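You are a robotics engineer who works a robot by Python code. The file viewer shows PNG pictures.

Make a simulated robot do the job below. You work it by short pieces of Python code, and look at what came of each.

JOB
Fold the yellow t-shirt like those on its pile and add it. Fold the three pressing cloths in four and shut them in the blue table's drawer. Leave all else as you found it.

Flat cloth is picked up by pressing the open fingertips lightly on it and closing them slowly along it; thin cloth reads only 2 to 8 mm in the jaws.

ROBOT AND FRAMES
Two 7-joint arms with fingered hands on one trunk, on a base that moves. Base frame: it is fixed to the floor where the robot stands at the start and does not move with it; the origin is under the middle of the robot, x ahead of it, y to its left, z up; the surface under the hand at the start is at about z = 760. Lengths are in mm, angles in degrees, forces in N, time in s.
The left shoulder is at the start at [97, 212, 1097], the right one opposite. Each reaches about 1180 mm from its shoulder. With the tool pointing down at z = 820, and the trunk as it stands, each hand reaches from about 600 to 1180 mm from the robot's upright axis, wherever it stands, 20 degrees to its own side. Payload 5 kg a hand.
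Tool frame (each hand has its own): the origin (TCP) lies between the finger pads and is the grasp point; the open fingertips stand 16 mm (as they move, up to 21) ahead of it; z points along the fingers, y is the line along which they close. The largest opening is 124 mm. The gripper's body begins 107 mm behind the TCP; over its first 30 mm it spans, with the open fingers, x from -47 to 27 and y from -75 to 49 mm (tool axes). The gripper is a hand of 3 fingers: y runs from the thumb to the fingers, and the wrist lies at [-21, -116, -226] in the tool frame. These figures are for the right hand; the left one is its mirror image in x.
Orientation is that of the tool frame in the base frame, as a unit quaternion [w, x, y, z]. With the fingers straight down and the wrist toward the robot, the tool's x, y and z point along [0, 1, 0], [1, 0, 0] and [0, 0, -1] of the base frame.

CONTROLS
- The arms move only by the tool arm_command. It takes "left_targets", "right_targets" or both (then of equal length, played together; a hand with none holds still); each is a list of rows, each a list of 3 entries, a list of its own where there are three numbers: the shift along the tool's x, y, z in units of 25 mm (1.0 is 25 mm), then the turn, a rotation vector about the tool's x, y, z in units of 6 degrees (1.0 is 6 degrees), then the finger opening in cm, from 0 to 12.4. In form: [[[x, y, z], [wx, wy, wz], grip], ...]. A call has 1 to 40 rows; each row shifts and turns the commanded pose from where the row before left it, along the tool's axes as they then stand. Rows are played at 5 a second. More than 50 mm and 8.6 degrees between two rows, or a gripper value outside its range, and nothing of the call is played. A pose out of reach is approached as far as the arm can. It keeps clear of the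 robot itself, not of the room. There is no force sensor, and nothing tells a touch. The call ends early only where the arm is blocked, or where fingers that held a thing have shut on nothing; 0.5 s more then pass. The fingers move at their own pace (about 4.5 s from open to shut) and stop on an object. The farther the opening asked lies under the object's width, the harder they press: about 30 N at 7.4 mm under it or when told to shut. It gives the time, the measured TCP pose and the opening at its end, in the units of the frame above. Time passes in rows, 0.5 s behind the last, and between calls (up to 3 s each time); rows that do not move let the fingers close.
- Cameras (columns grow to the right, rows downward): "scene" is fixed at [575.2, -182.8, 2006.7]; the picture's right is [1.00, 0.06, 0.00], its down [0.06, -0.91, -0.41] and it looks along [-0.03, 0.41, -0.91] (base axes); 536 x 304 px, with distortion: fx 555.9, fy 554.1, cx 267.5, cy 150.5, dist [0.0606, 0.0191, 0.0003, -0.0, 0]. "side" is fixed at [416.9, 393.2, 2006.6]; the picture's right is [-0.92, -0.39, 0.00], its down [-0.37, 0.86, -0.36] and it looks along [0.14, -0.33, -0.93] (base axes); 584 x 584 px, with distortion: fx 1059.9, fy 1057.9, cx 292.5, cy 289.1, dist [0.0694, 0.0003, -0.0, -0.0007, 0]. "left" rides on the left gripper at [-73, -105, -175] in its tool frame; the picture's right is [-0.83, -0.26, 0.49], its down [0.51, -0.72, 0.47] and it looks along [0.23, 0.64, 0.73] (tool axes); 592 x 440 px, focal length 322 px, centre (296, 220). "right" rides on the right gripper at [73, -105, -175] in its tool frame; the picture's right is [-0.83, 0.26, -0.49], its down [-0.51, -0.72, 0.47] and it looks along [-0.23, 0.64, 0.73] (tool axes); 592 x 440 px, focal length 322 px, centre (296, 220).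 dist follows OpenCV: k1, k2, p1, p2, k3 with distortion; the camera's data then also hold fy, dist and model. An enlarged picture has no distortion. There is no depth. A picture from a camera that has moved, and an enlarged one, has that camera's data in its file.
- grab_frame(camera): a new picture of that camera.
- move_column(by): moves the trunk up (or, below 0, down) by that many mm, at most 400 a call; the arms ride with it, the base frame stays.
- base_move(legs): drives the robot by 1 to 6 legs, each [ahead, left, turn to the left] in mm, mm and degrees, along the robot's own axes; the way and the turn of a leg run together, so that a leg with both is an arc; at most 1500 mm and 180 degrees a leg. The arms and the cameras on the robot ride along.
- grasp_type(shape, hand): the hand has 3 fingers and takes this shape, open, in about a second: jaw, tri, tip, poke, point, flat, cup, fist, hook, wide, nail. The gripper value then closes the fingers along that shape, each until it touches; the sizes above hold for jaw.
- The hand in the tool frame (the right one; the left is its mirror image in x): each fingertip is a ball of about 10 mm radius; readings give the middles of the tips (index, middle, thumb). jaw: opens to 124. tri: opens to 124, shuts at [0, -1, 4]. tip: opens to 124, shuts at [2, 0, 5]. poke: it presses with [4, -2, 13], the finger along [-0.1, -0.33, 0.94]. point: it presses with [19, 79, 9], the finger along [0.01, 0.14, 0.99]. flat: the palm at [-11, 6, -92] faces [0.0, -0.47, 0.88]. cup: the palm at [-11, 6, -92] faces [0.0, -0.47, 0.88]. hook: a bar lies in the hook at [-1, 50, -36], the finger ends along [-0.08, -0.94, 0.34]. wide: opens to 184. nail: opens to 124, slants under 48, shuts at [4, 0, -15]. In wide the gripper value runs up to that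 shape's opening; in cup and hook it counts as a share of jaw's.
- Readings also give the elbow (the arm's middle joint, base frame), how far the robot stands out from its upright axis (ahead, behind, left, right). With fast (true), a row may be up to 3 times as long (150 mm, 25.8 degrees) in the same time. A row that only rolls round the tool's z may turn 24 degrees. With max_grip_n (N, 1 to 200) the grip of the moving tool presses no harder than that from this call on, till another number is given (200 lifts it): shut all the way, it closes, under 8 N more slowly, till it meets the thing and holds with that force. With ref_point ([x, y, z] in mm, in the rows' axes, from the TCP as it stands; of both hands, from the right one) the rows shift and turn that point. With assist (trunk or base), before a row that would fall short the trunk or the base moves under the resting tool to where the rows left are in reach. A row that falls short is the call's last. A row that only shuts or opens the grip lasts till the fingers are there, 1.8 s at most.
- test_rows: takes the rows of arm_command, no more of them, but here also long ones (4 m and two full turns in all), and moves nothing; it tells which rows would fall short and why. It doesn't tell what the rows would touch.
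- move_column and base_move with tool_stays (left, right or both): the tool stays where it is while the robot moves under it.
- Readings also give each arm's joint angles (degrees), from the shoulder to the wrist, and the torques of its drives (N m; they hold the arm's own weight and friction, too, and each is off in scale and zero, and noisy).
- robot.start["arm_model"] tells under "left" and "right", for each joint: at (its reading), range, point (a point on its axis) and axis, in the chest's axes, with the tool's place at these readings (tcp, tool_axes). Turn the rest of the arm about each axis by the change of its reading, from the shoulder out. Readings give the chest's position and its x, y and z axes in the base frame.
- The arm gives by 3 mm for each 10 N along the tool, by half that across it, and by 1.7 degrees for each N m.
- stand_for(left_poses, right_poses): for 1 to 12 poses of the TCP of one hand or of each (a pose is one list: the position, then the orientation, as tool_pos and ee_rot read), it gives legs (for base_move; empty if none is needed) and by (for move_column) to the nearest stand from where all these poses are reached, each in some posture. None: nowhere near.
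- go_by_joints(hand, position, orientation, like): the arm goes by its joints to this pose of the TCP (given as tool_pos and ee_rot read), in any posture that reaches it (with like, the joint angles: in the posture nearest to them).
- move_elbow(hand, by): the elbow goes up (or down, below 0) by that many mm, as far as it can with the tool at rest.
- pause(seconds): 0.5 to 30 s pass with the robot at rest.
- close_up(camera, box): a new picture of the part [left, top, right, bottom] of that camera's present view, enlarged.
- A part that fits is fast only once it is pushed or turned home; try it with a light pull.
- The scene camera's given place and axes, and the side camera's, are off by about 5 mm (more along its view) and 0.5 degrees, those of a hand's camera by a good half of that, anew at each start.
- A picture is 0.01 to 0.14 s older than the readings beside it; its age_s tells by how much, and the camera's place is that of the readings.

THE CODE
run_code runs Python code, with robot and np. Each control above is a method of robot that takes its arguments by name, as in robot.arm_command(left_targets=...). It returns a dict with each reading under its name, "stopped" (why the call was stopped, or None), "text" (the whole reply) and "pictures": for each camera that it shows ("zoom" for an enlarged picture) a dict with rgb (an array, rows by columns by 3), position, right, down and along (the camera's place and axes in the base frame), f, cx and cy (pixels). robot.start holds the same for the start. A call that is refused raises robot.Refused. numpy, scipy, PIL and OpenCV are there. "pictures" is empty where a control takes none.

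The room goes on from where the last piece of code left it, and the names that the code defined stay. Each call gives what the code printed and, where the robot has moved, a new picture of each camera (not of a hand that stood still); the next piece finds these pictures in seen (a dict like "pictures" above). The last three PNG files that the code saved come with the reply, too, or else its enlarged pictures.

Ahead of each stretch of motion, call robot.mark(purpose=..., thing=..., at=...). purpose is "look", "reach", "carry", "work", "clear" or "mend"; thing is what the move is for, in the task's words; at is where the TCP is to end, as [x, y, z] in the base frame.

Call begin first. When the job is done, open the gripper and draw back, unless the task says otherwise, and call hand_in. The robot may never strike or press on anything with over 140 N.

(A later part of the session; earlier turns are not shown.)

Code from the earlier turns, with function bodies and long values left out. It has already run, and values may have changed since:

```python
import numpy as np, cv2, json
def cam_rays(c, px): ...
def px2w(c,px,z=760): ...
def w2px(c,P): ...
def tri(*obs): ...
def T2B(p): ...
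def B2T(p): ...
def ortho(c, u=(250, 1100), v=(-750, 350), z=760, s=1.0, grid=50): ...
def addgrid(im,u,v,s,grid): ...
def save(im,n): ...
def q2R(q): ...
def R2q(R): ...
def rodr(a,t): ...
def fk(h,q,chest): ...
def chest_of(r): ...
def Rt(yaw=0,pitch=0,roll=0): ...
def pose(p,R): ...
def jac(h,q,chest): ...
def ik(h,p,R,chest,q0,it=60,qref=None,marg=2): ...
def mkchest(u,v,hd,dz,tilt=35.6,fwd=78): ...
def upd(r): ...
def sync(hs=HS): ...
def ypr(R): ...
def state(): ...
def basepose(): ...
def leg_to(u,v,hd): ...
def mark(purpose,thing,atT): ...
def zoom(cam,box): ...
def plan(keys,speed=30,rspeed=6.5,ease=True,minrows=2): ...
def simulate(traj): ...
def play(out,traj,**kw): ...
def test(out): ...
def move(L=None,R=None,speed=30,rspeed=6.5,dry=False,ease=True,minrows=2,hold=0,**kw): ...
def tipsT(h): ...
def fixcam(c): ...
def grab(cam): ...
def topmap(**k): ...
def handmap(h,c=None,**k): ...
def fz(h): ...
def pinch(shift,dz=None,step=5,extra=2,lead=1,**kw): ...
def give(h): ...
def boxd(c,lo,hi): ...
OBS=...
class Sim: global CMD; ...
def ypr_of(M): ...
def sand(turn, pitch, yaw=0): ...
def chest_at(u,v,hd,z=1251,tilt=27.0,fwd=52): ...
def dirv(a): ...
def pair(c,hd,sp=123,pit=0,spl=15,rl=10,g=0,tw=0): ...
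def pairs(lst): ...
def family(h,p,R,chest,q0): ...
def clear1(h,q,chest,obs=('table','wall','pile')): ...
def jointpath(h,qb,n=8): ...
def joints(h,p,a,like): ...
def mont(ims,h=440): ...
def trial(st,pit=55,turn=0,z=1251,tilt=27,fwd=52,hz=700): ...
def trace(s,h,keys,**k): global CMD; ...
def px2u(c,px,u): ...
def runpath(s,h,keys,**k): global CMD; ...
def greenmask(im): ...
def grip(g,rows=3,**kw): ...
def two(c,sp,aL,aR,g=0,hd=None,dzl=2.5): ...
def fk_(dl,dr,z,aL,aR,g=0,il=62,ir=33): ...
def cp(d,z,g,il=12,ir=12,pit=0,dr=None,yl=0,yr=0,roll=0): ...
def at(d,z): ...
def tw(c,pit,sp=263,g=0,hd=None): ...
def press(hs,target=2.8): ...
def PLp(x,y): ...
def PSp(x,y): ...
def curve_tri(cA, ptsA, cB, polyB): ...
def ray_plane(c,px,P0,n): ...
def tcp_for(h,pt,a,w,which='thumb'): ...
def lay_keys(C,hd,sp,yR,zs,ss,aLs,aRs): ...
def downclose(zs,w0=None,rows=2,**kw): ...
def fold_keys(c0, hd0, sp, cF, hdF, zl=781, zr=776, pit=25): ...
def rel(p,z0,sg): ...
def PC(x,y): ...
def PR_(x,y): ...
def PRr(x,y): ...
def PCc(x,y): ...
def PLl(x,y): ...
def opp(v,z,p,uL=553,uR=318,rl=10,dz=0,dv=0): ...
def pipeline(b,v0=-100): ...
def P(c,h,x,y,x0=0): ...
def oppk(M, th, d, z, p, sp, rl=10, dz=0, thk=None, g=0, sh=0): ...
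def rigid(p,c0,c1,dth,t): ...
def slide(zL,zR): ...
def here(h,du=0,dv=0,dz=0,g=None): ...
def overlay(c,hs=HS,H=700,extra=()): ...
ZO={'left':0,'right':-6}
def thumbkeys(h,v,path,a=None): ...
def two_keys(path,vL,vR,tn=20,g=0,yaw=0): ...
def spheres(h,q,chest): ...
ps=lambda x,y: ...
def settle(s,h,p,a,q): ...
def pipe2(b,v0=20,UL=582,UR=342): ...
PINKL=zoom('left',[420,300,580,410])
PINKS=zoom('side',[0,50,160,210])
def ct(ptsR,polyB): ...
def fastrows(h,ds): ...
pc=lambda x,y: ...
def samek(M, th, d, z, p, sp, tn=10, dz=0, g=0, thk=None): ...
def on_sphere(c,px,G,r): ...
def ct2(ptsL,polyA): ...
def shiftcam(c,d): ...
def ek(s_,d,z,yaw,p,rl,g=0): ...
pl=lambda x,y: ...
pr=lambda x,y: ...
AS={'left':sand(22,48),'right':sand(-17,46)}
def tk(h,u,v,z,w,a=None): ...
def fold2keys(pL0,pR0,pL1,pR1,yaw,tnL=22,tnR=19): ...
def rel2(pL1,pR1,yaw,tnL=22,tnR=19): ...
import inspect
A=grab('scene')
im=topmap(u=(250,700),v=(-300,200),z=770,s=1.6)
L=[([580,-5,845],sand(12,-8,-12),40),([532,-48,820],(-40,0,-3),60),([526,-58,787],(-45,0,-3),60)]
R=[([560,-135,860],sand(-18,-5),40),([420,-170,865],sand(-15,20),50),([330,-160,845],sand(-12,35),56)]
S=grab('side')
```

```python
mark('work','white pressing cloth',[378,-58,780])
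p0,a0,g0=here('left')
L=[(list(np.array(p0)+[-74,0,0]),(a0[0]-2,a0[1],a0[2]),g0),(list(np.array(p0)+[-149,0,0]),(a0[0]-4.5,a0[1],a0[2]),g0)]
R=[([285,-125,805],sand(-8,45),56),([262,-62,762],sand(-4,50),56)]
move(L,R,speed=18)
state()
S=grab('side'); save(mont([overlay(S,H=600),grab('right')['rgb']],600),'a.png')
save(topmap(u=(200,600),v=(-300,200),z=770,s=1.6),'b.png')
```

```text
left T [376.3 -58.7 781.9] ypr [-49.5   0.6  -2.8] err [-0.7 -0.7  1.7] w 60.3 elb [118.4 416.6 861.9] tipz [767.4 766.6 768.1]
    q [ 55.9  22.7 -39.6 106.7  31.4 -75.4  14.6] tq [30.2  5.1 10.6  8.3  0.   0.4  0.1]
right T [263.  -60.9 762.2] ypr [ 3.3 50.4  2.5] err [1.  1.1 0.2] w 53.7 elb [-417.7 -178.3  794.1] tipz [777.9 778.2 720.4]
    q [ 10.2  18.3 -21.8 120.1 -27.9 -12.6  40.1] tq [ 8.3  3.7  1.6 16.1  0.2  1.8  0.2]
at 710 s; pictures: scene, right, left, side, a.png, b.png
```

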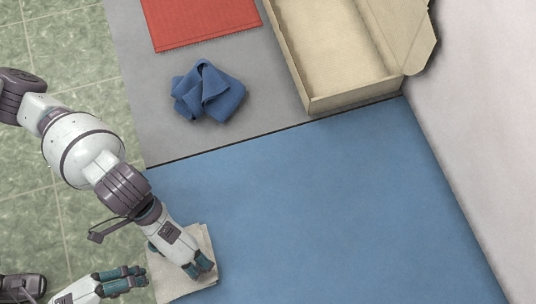

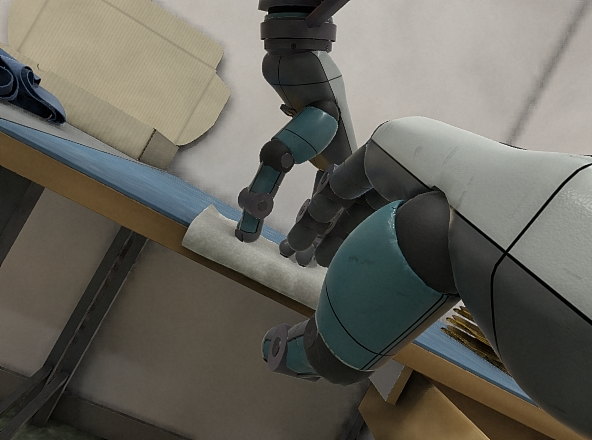

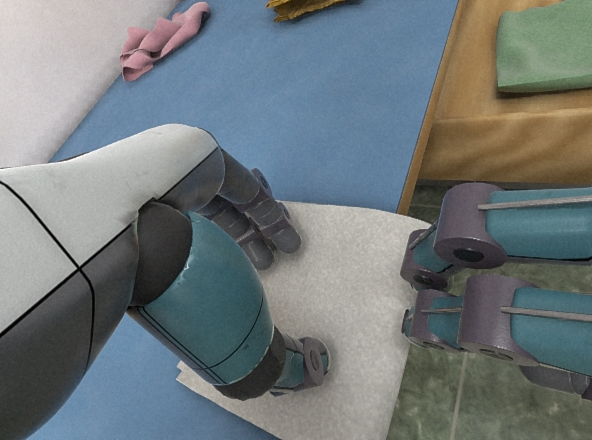

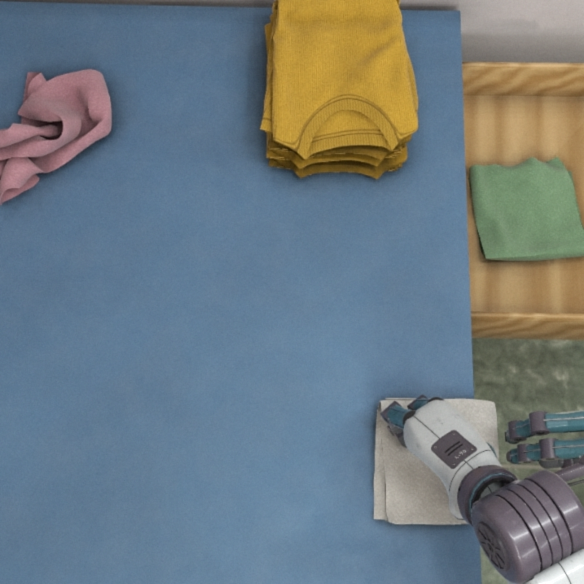

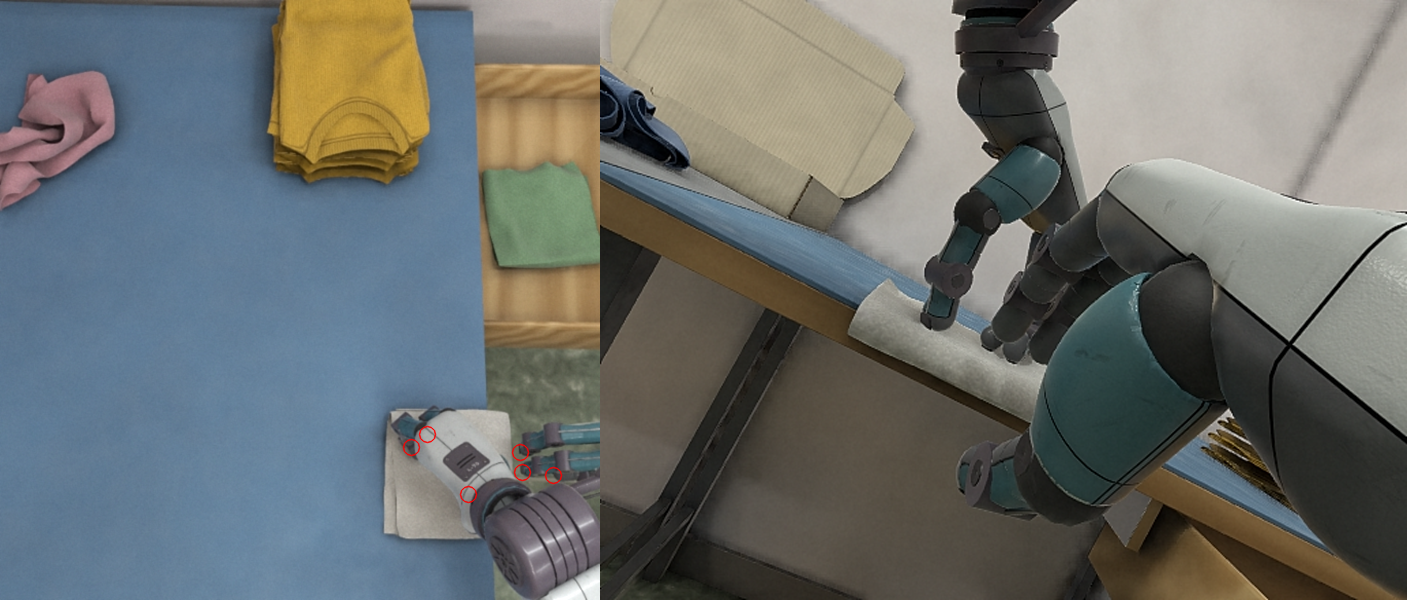

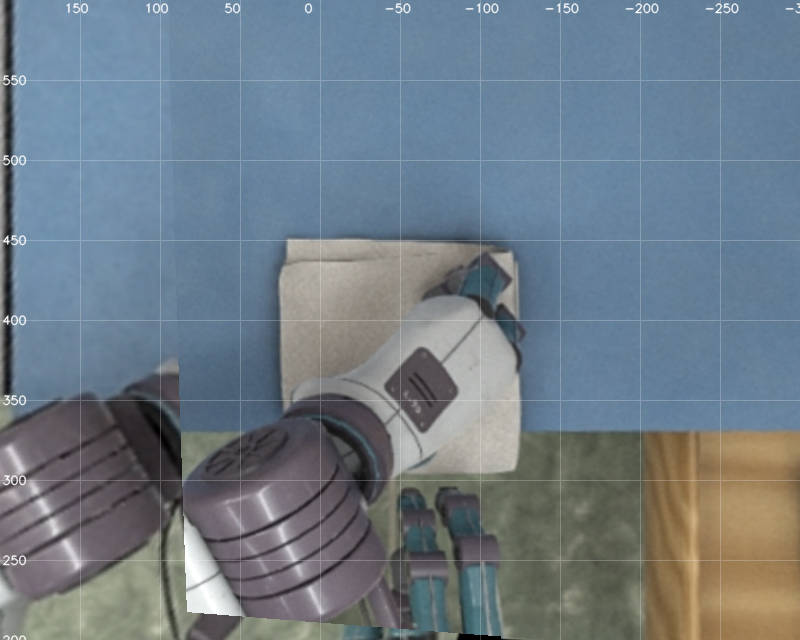

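```python
print(ZO,AS)
c=grab('right'); z=zoom('right',[150,170,370,390]); save(mont([z['rgb'],zoom('left',[300,150,590,440])['rgb']],700),'a.png')
def ray_u(c,px,u):
    p0=B2T(px2w(c,px,700))[0] if np.ndim(px2w(c,px,700))>1 else B2T(px2w(c,px,700)); o=B2T(c['position'])
    t=(u-o[0])/(p0[0]-o[0]); return o+(p0-o)*t
for px in [(183,245),(250,276),(318,310)]:
    print(px,[np.round(ray_u(c,px,u)) for u in (305,312,320)])
```

```text
{'left': 0, 'right': -6} {'left': (np.float64(-16.712384515436977), np.float64(50.143517241736376), np.float64(-14.516614631455859)), 'right': (np.float64(12.403278527716646), np.float64(47.277748101199535), np.float64(11.718206834548212))}
(183, 245) [array([305.,  21., 744.]), array([312.,  21., 743.]), array([320.,  22., 741.])]
(250, 276) [array([305., -34., 746.]), array([312., -35., 744.]), array([320., -36., 742.])]
(318, 310) [array([305., -96., 745.]), array([312., -99., 744.]), array([ 320., -102.,  742.])]
at 710 s; pictures: a.png
```

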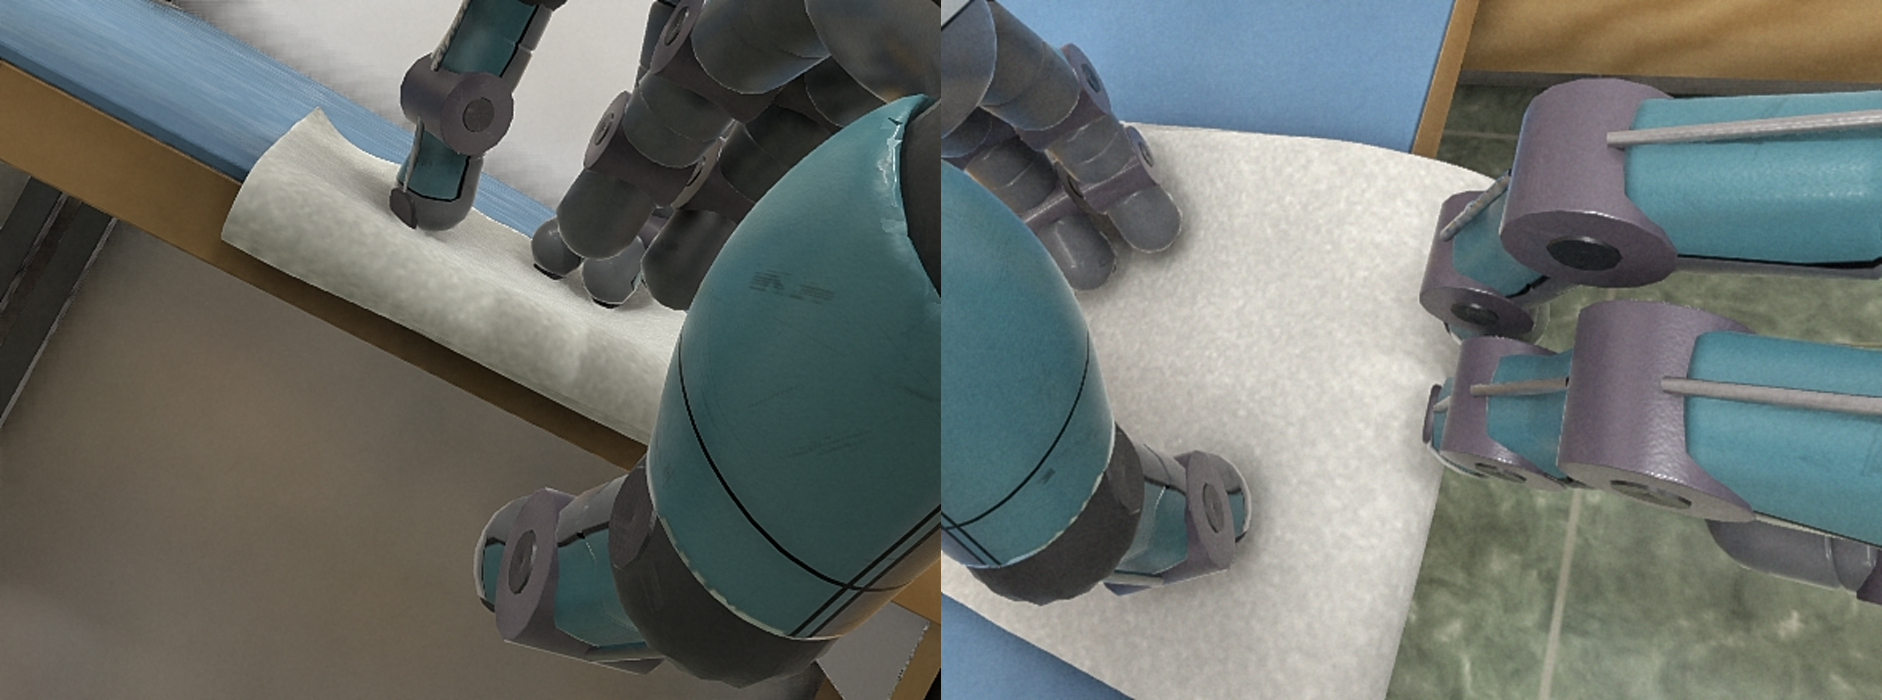

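```python
mark('reach','white pressing cloth',[325,-54,775])
p0,a0,g0=here('left')
Rk=thumbkeys('right',-54,[(262,729,56),(290,733,56),(318,735,56),(316,752,42),(318,765,30)],(0,50,0))
L=[(list(np.array(p0)+[3,6,40]),a0,60),([410,10,880],(-40,0,-6),60),([450,70,915],(-30,0,-8),60),([465,90,927],(-24,0,-9),60),([470,95,930],(-22,0,-10),60)]
move(L,Rk,speed=[35,30,14,8,7])
state()
save(mont([grab('right')['rgb'],grab('left')['rgb']],600),'a.png')
```

```text
left T [468.7  95.5 928.9] ypr [-22.1   0.3 -10.3] err [-1.3  0.5 -1.1] w 60.0 elb [144.8 480.3 903.9] tipz [915.5 910.8 915.4]
    q [ 58.8  30.5 -21.5 113.1  36.  -89.4  31.8] tq [35.9 10.4 13.   8.3 -0.5  1.3  0.2]
right T [332.9 -52.9 781.6] ypr [-0.  50.1 -0.2] err [1.5 1.1 0.2] w 31.2 elb [-343.3 -162.6  774.1] tipz [787.  787.4 751.6]
    q [ 18.8  14.  -24.9 116.4 -29.7 -20.   37.7] tq [14.3 -0.1  2.1 15.5 -0.2  1.9  0.2]
at 714 s; pictures: scene, right, left, side, a.png
```

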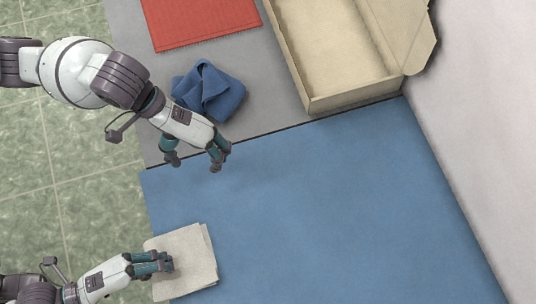

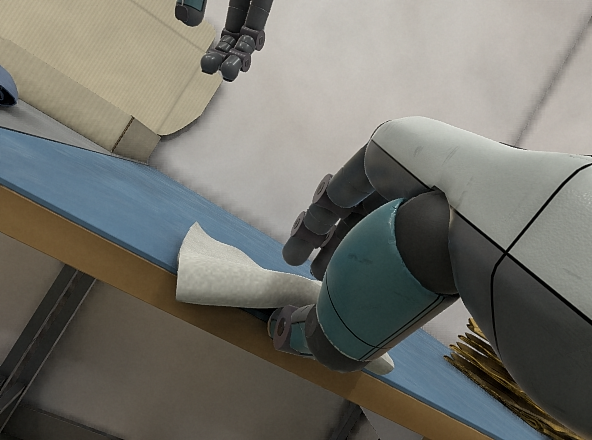

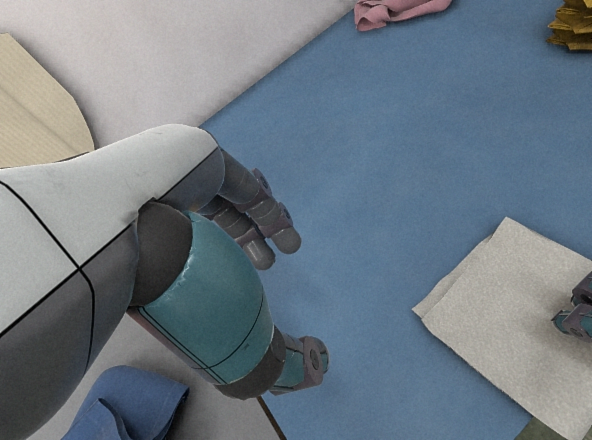

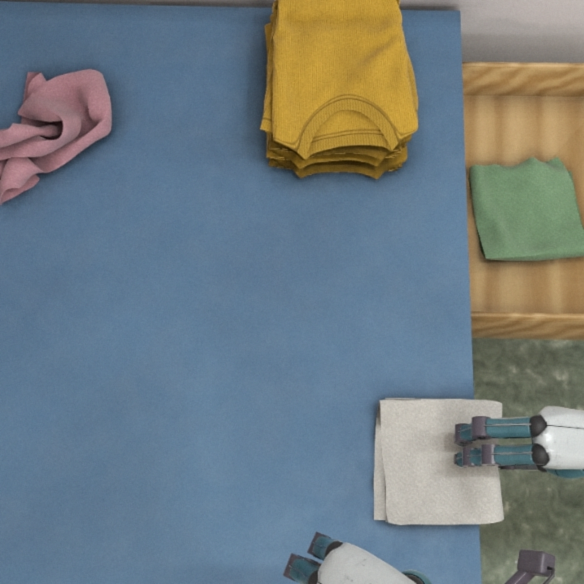

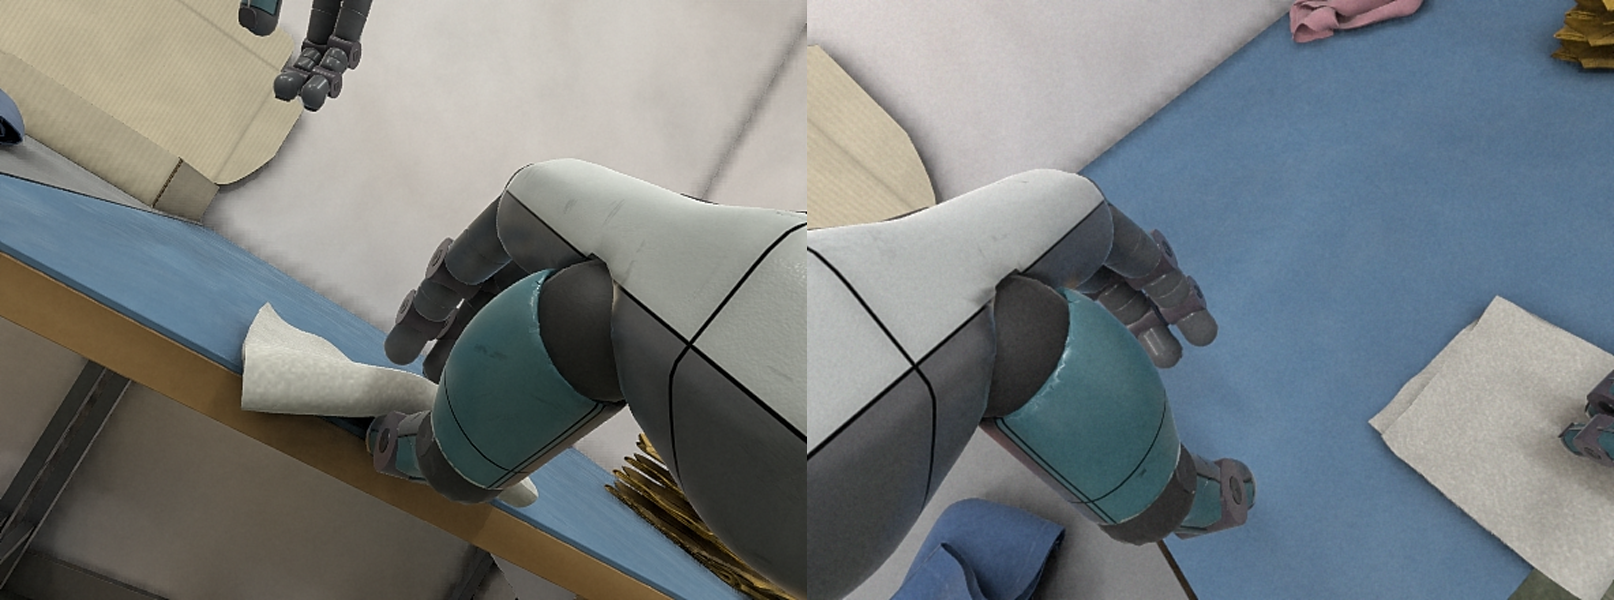

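```python
mark('reach','white pressing cloth',[325,-54,772])
move(None,thumbkeys('right',-54,[(318,768,0)],(0,50,0)),speed=4,minrows=4,hold=2,max_grip_n=10)
state()
save(mont([grab('right')['rgb'],zoom('side',[360,370,584,560])['rgb']],600),'a.png')
Rc=[([318,-52,830],(0,36,0),0),([305,-90,905],(0,22,0),0),([262,-280,915],(0,15,0),0),([252,-470,885],(0,14,0),0),([235,-505,846],(42,-8,0),0),([214,-530,838],(90,-18,0),0)]
move(None,Rc,dry=True)
```

```text
left T [468.7  95.4 928.7] ypr [-22.1   0.3 -10.3] err [-1.3  0.4 -1.3] w 60.0 elb [144.8 480.3 903.9] tipz [915.3 910.6 915.2]
    q [ 58.8  30.5 -21.6 113.1  35.9 -89.4  31.8] tq [36.4 10.5 12.7  8.  -0.2  1.4  0.1]
right T [323.6 -52.8 773. ] ypr [-0.  50.1 -0.2] err [1.9 1.2 0.1] w 3.9 elb [-355.8 -155.6  775.1] tipz [767.8 765.4 743. ]
    q [ 17.2  13.6 -24.2 116.3 -30.6 -18.4  37.8] tq [12.5  0.3  1.4 15.7  0.   1.8  0.2]
 sim right 35 rows maxerr 0.3 elbow min [-347.6 -503.7  779.8] end [-200.2 -503.7 1042.1] q [ 66.1  56.2 -32.4  83.9  82.2 -99.2 -91.6]
every row is in reach
right fingertips at the last pose, as now bent (base frame): [[387.0, -410.0, 831.0], [410.0, -403.0, 832.0], [400.0, -425.0, 840.0]]
at 717 s; pictures: scene, right, side, a.png
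```

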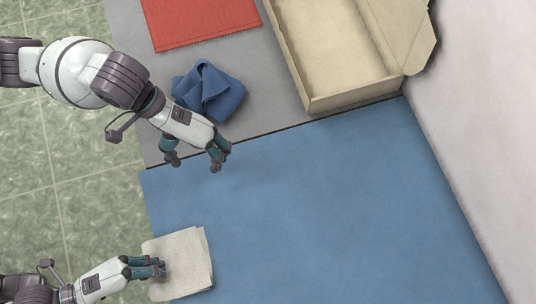

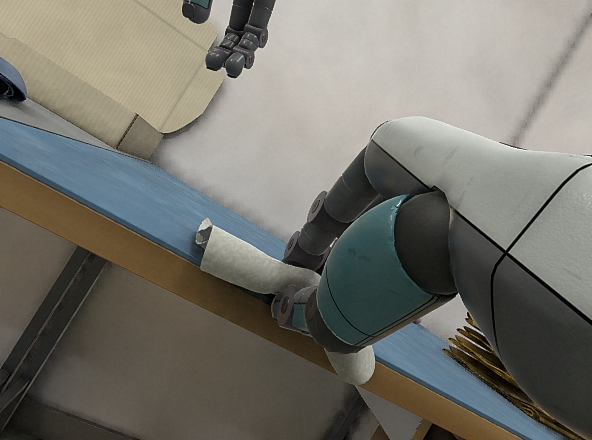

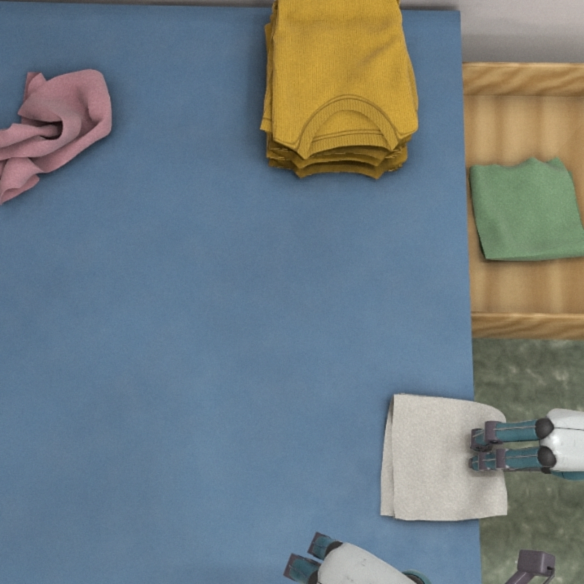

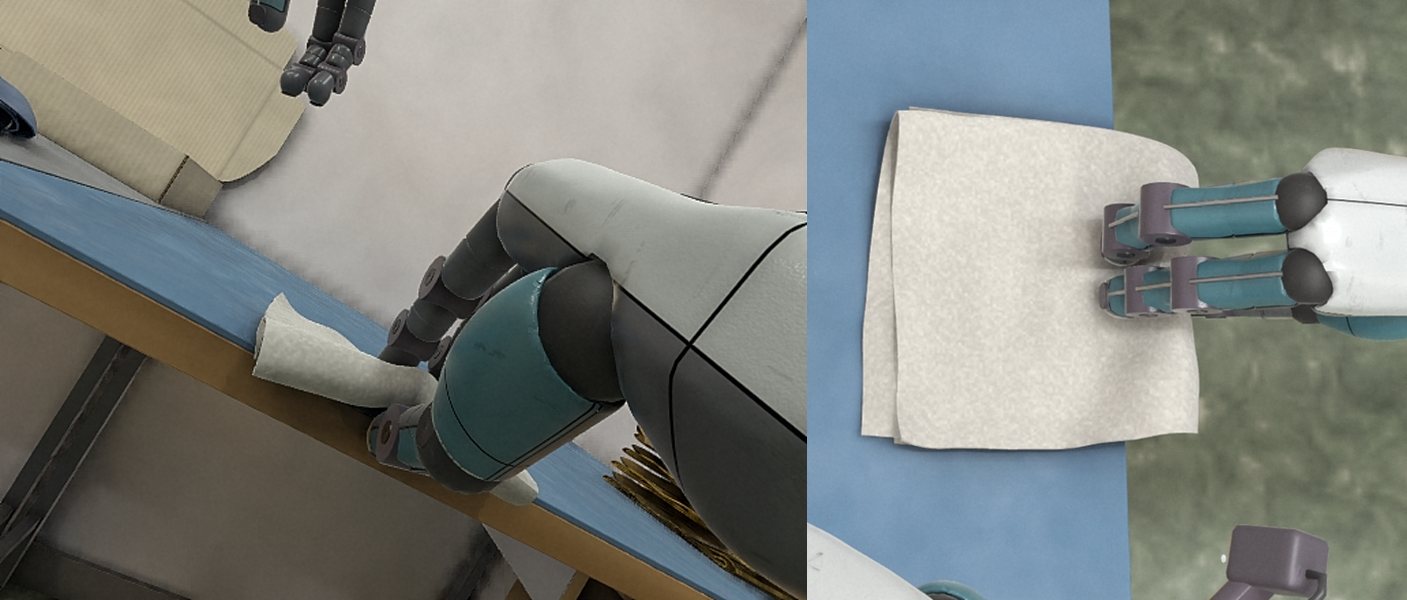

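```python
mark('carry','white pressing cloth',[214,-530,838])
move(None,Rc,speed=26)
state()
S=grab('side')
save(mont([grab('right')['rgb'],zoom('side',[400,20,584,330])['rgb'],grab('left')['rgb']],600),'a.png')
```

```text
left T [468.9  95.3 928.7] ypr [-22.1   0.3 -10.3] err [-1.1  0.3 -1.3] w 60.0 elb [144.8 480.3 903.9] tipz [915.3 910.6 915.2]
    q [ 58.8  30.5 -21.6 113.1  35.9 -89.4  31.8] tq [35.8 10.6 13.3  9.1 -0.2  1.5  0.1]
right T [ 215.1 -529.6  838.3] ypr [ 90.  -18.1   0.1] err [1.1 0.4 0.3] w 0.0 elb [-198.6 -501.  1037.9] tipz [821.2 823.6 829.7]
    q [  65.6   55.5  -31.1   83.9   81.3 -100.   -91.6] tq [34.8 22.9 14.9  6.5  0.7 -0.1  0.1]
at 726 s; pictures: scene, right, side
```

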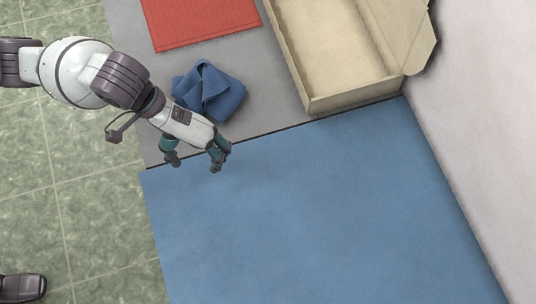

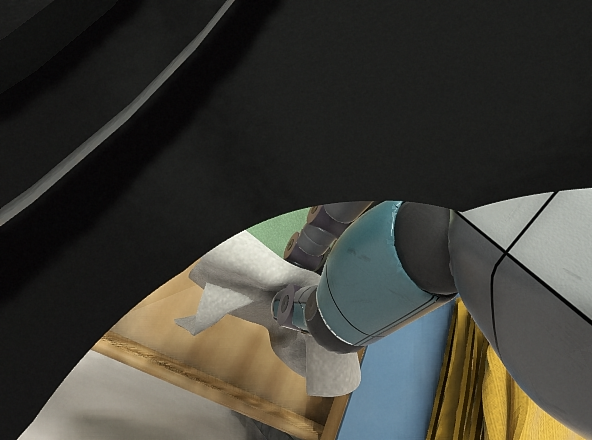

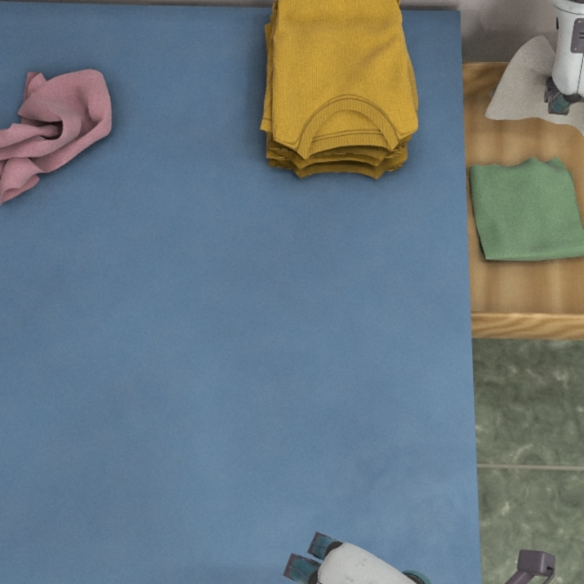

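```python
Z1=zoom('side',[430,0,584,280]);Z2=zoom('right',[140,190,400,410]);cl=grab('left')
save(mont([Z1['rgb'],Z2['rgb']],700),'w1.png'); save(cl['rgb'],'w2.png')
```

```text
at 726 s; pictures: w1.png, w2.png
```

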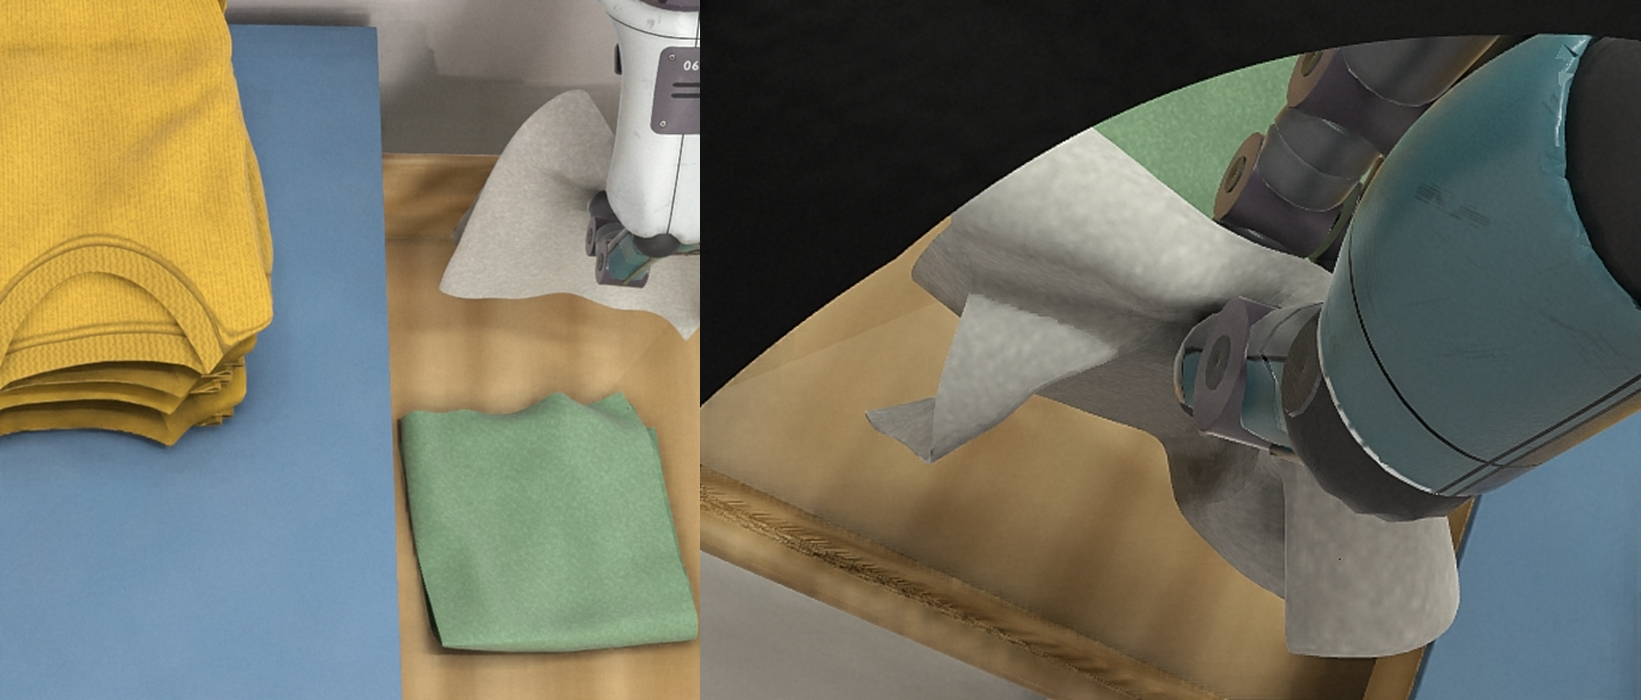

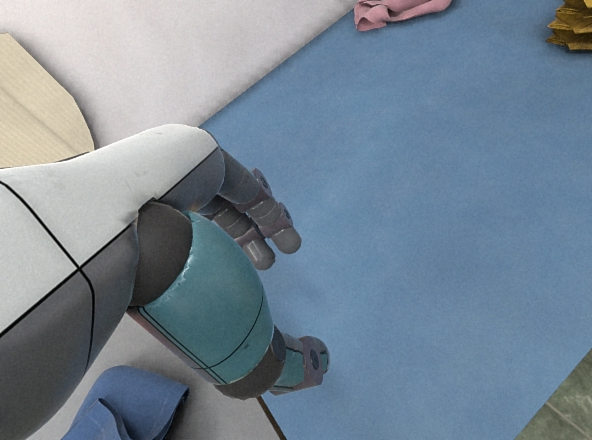

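```python
mark('carry','white pressing cloth',[225,-400,688])
Rl=[([220,-513,803],(90,-21,0),0),([224,-477,765],(90,-25,0),0),([225,-434,723],(90,-29,0),0),([225,-400,689],(90,-31,0),0)]
move(None,Rl,speed=14)
state()
Z1=zoom('side',[430,60,584,340]);save(mont([Z1['rgb'],grab('right')['rgb']],700),'w1.png')
```

```text
left T [468.8  95.3 928.8] ypr [-22.1   0.3 -10.3] err [-1.2  0.3 -1.2] w 60.0 elb [144.8 480.3 903.9] tipz [915.4 910.7 915.3]
    q [ 58.8  30.5 -21.6 113.1  35.9 -89.4  31.8] tq [35.6 10.6 13.5  9.1 -0.3  1.6  0.2]
right T [ 226.5 -399.4  689.1] ypr [ 90.  -31.1  -0.3] err [1.5 0.6 0.1] w 0.0 elb [-190.4 -454.   960.9] tipz [670.9 674.  683.7]
    q [ 57.4  47.3 -41.2  94.   59.8 -88.7 -77. ] tq [31.9 19.1 14.2  8.2  0.5  0.3  0.1]
at 730 s; pictures: scene, right, side, w1.png
```

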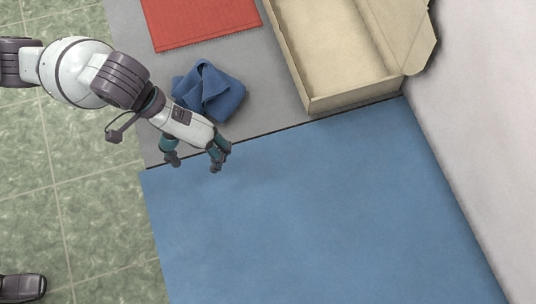

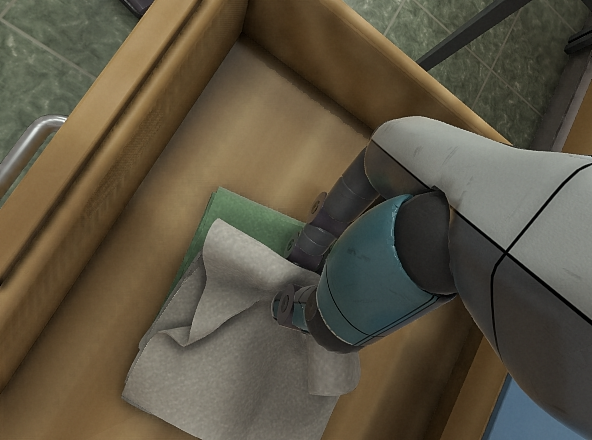

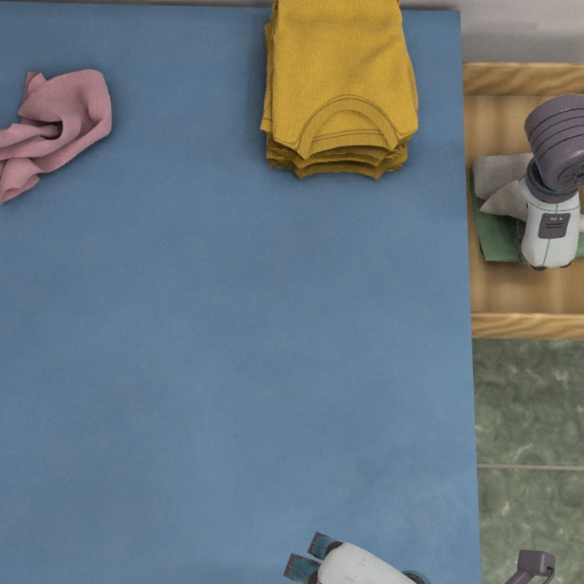

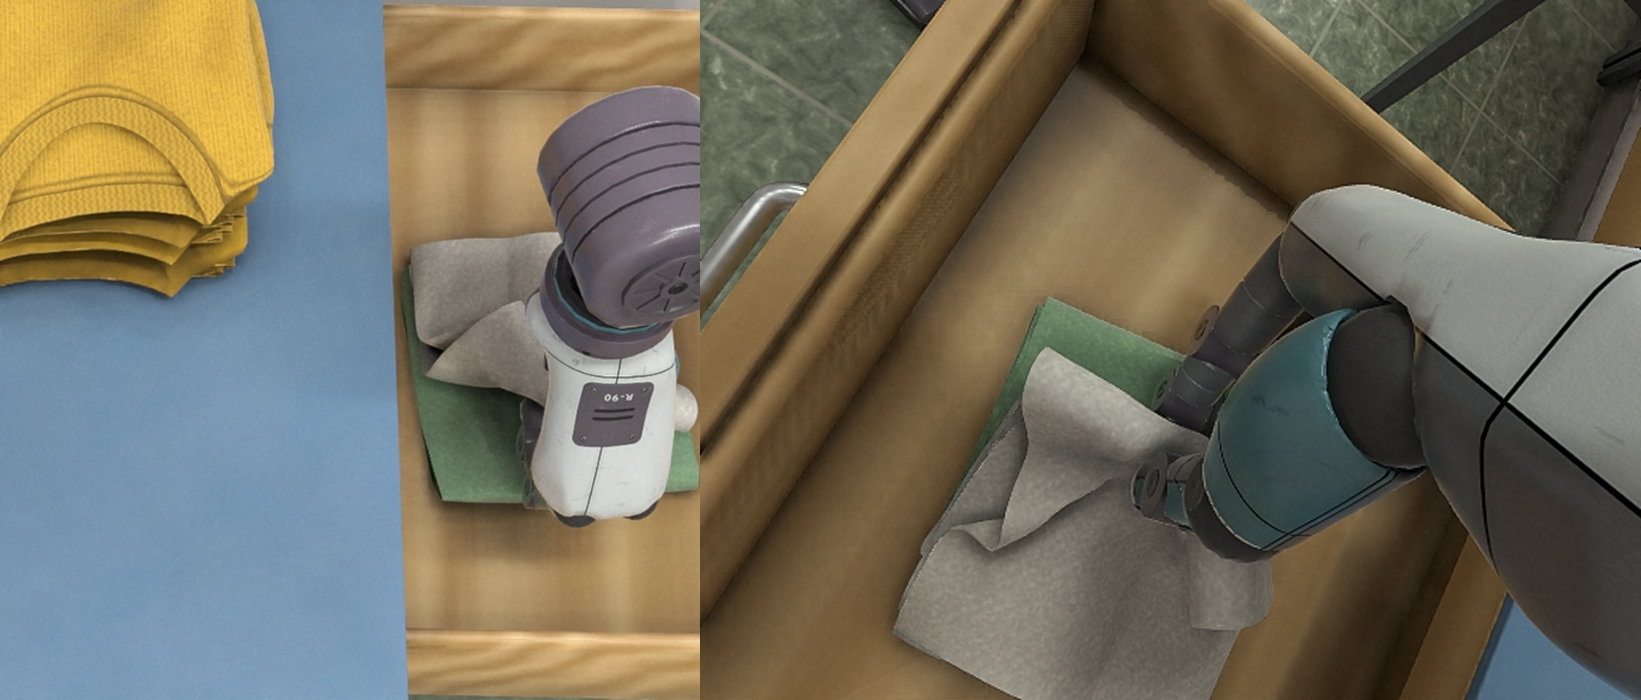

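```python
mark('carry','white pressing cloth',[225,-386,690])
Rl=[([225,-386,691],(90,-44,0),0)]
move(None,Rl,dry=True)
move(None,Rl,speed=6,rspeed=4)
state()
Z1=zoom('side',[430,60,584,340]);save(mont([Z1['rgb'],grab('right')['rgb']],700),'w1.png')
```

```text
sim right 4 rows maxerr 0.2 elbow min [-188.5 -452.3  954.6] end [-176.2 -444.6  954.6] q [ 58.9  45.6 -47.2  98.4  46.5 -92.6 -69.1]
every row is in reach
right fingertips at the last pose, as now bent (base frame): [[345.0, -276.0, 683.0], [367.0, -268.0, 686.0], [356.0, -286.0, 699.0]]
left T [468.8  95.3 928.8] ypr [-22.1   0.3 -10.3] err [-1.2  0.3 -1.2] w 60.0 elb [144.8 480.3 903.9] tipz [915.4 910.7 915.3]
    q [ 58.8  30.5 -21.6 113.1  35.9 -89.4  31.8] tq [35.1 10.8 13.8  9.  -0.3  1.6  0.1]
right T [ 226.7 -385.4  691.1] ypr [ 90.1 -43.6  -0.1] err [1.7 0.6 0.1] w 0.0 elb [-175.7 -444.3  953.9] tipz [672.4 675.8 688.6]
    q [ 58.9  45.4 -47.1  98.2  46.7 -92.5 -69.3] tq [32.8 16.  13.5  8.1  0.1  0.1 -0.1]
at 733 s; pictures: scene, right, side, w1.png
```

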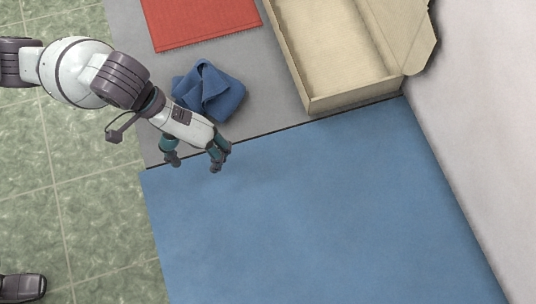

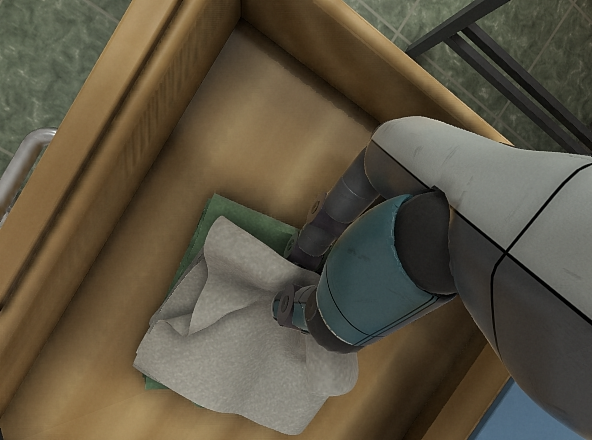

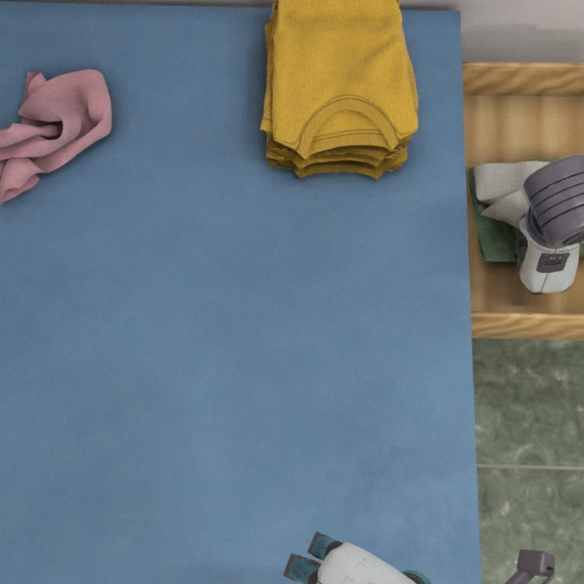

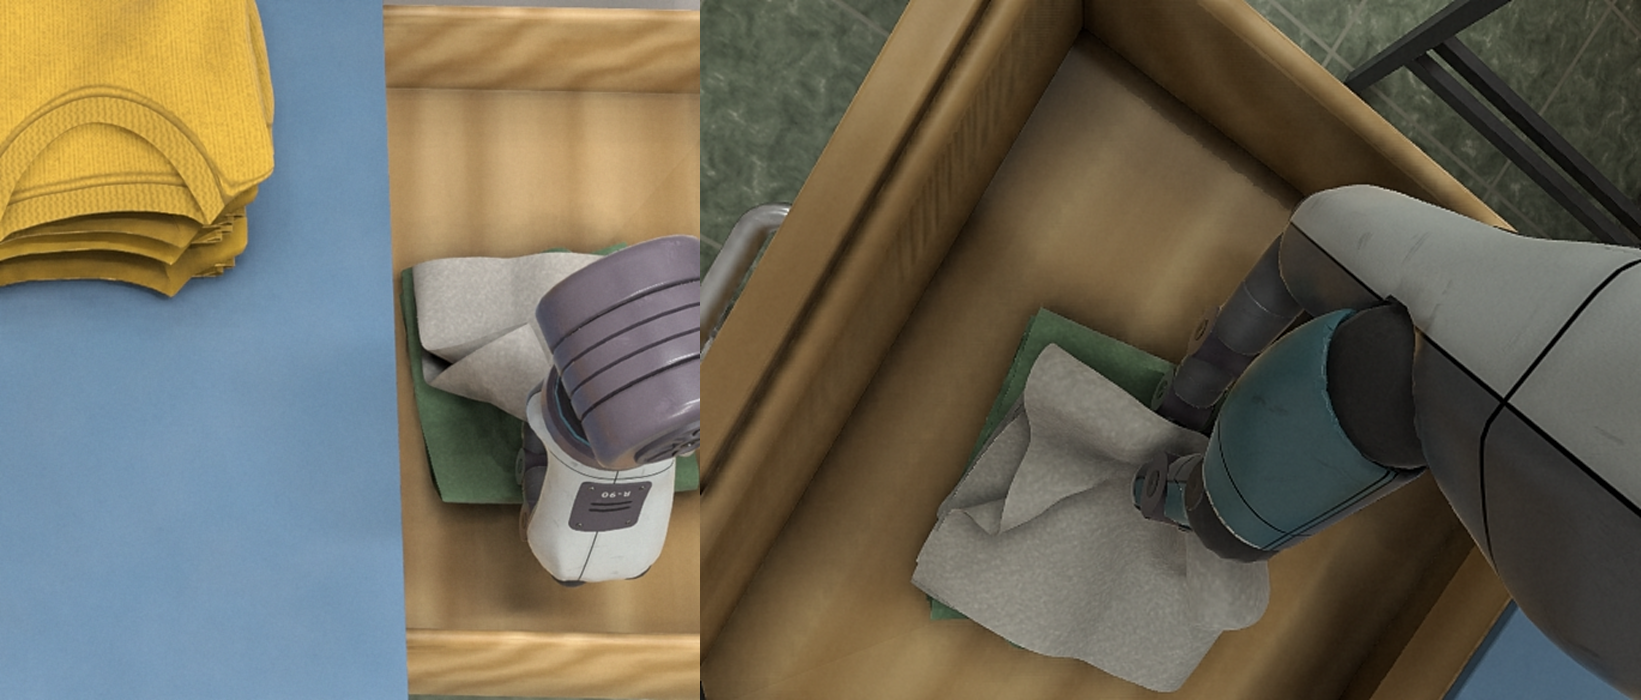

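```python
mark('clear','white pressing cloth',[230,-342,686])
Rl=[([225,-381,698],(90,-41,0),26),([226,-362,693],(90,-22,0),26),([229,-342,686],(90,-4,0),26)]
move(None,Rl,speed=[1.8,8,8],rspeed=5)
state()
Z1=zoom('side',[430,60,584,340]);save(mont([Z1['rgb'],grab('right')['rgb']],700),'w1.png')
```

```text
left T [468.8  95.3 928.7] ypr [-22.1   0.3 -10.3] err [-1.2  0.3 -1.3] w 60.0 elb [144.8 480.3 903.9] tipz [915.3 910.6 915.2]
    q [ 58.8  30.5 -21.6 113.1  35.9 -89.4  31.8] tq [35.9  9.6 13.9  8.1 -0.2  1.5  0.1]
right T [ 231.3 -341.4  686.9] ypr [89.9 -4.  -0.4] err [2.3 0.6 0.9] w 27.9 elb [-191.7 -435.9  939. ] tipz [670.2 671.5 675.6]
    q [ 54.2  44.1 -32.4  86.   83.1 -88.5 -87.4] tq [32.5 19.2 12.8  8.4  1.3  0.1  0.1]
at 736 s; pictures: scene, right, side, w1.png
```

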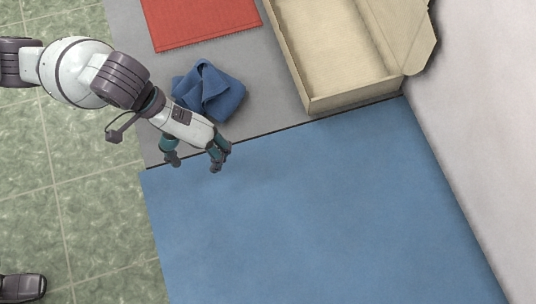

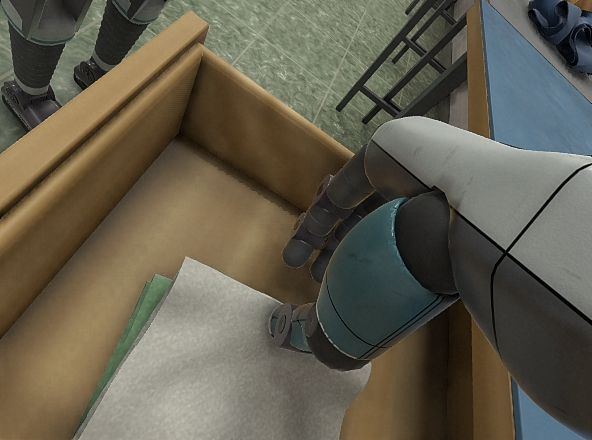

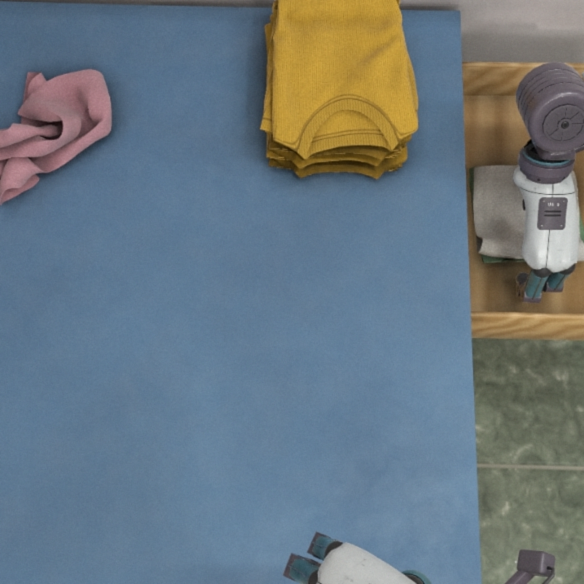

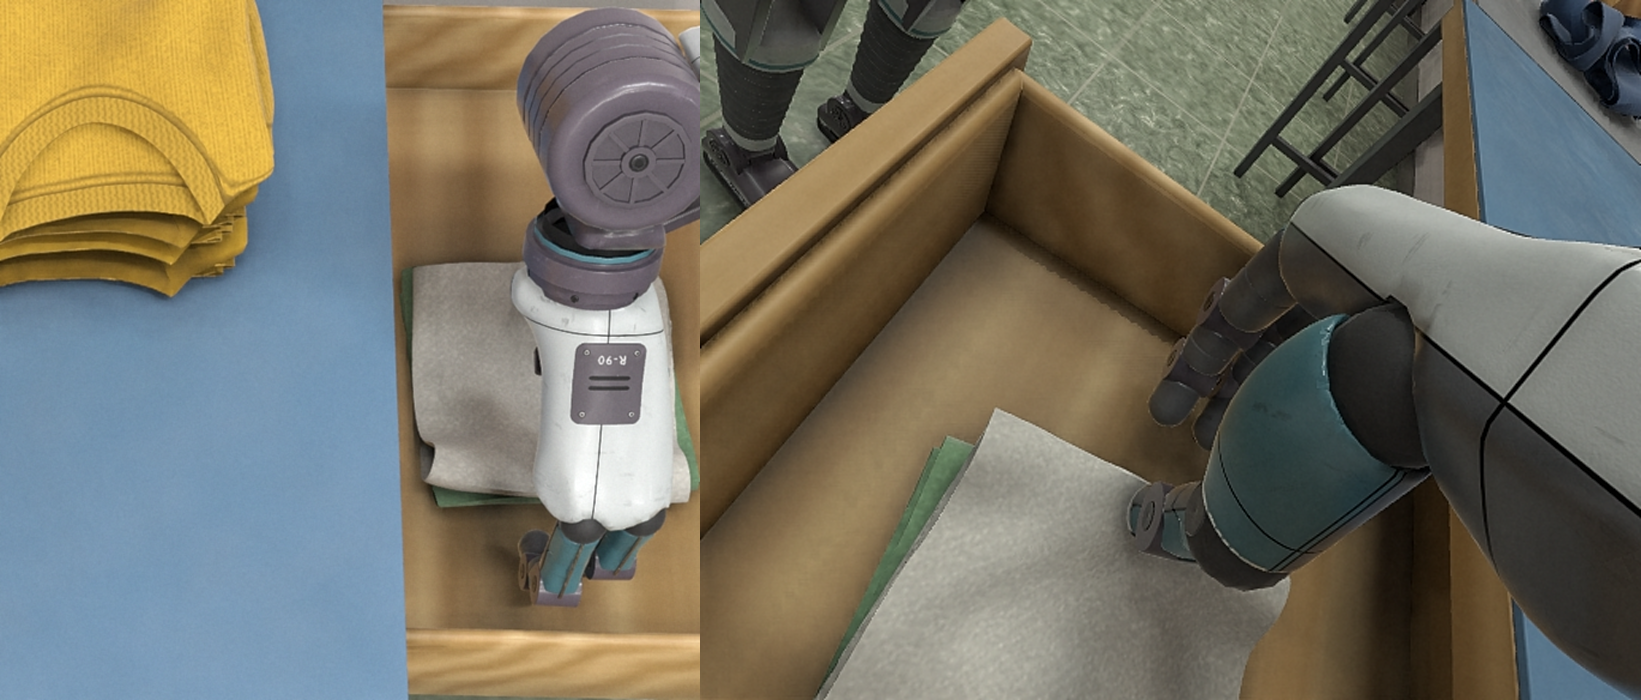

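```python
Zp=zoom('side',[0,50,160,220]); Zl=zoom('left',[330,0,480,110])
save(mont([Zp['rgb'],PINKL['rgb'],PINKS['rgb']],640),'a.png')
save(mont([ortho(fixcam(Zp),(760,1040),(-620,-340),775,2.5),ortho(PINKL,(760,1040),(-620,-340),775,2.5)],700),'b.png')
print(B2T(PINKL['position']),B2T(PINKS['position']))
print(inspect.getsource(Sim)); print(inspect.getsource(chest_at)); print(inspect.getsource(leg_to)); print(OBS)
```

```text
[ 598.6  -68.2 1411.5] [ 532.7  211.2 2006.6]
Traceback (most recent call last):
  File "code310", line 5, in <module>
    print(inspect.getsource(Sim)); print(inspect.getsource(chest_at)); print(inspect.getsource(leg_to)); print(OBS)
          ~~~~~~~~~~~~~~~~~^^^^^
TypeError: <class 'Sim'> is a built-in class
at 736 s; pictures: b.png
```

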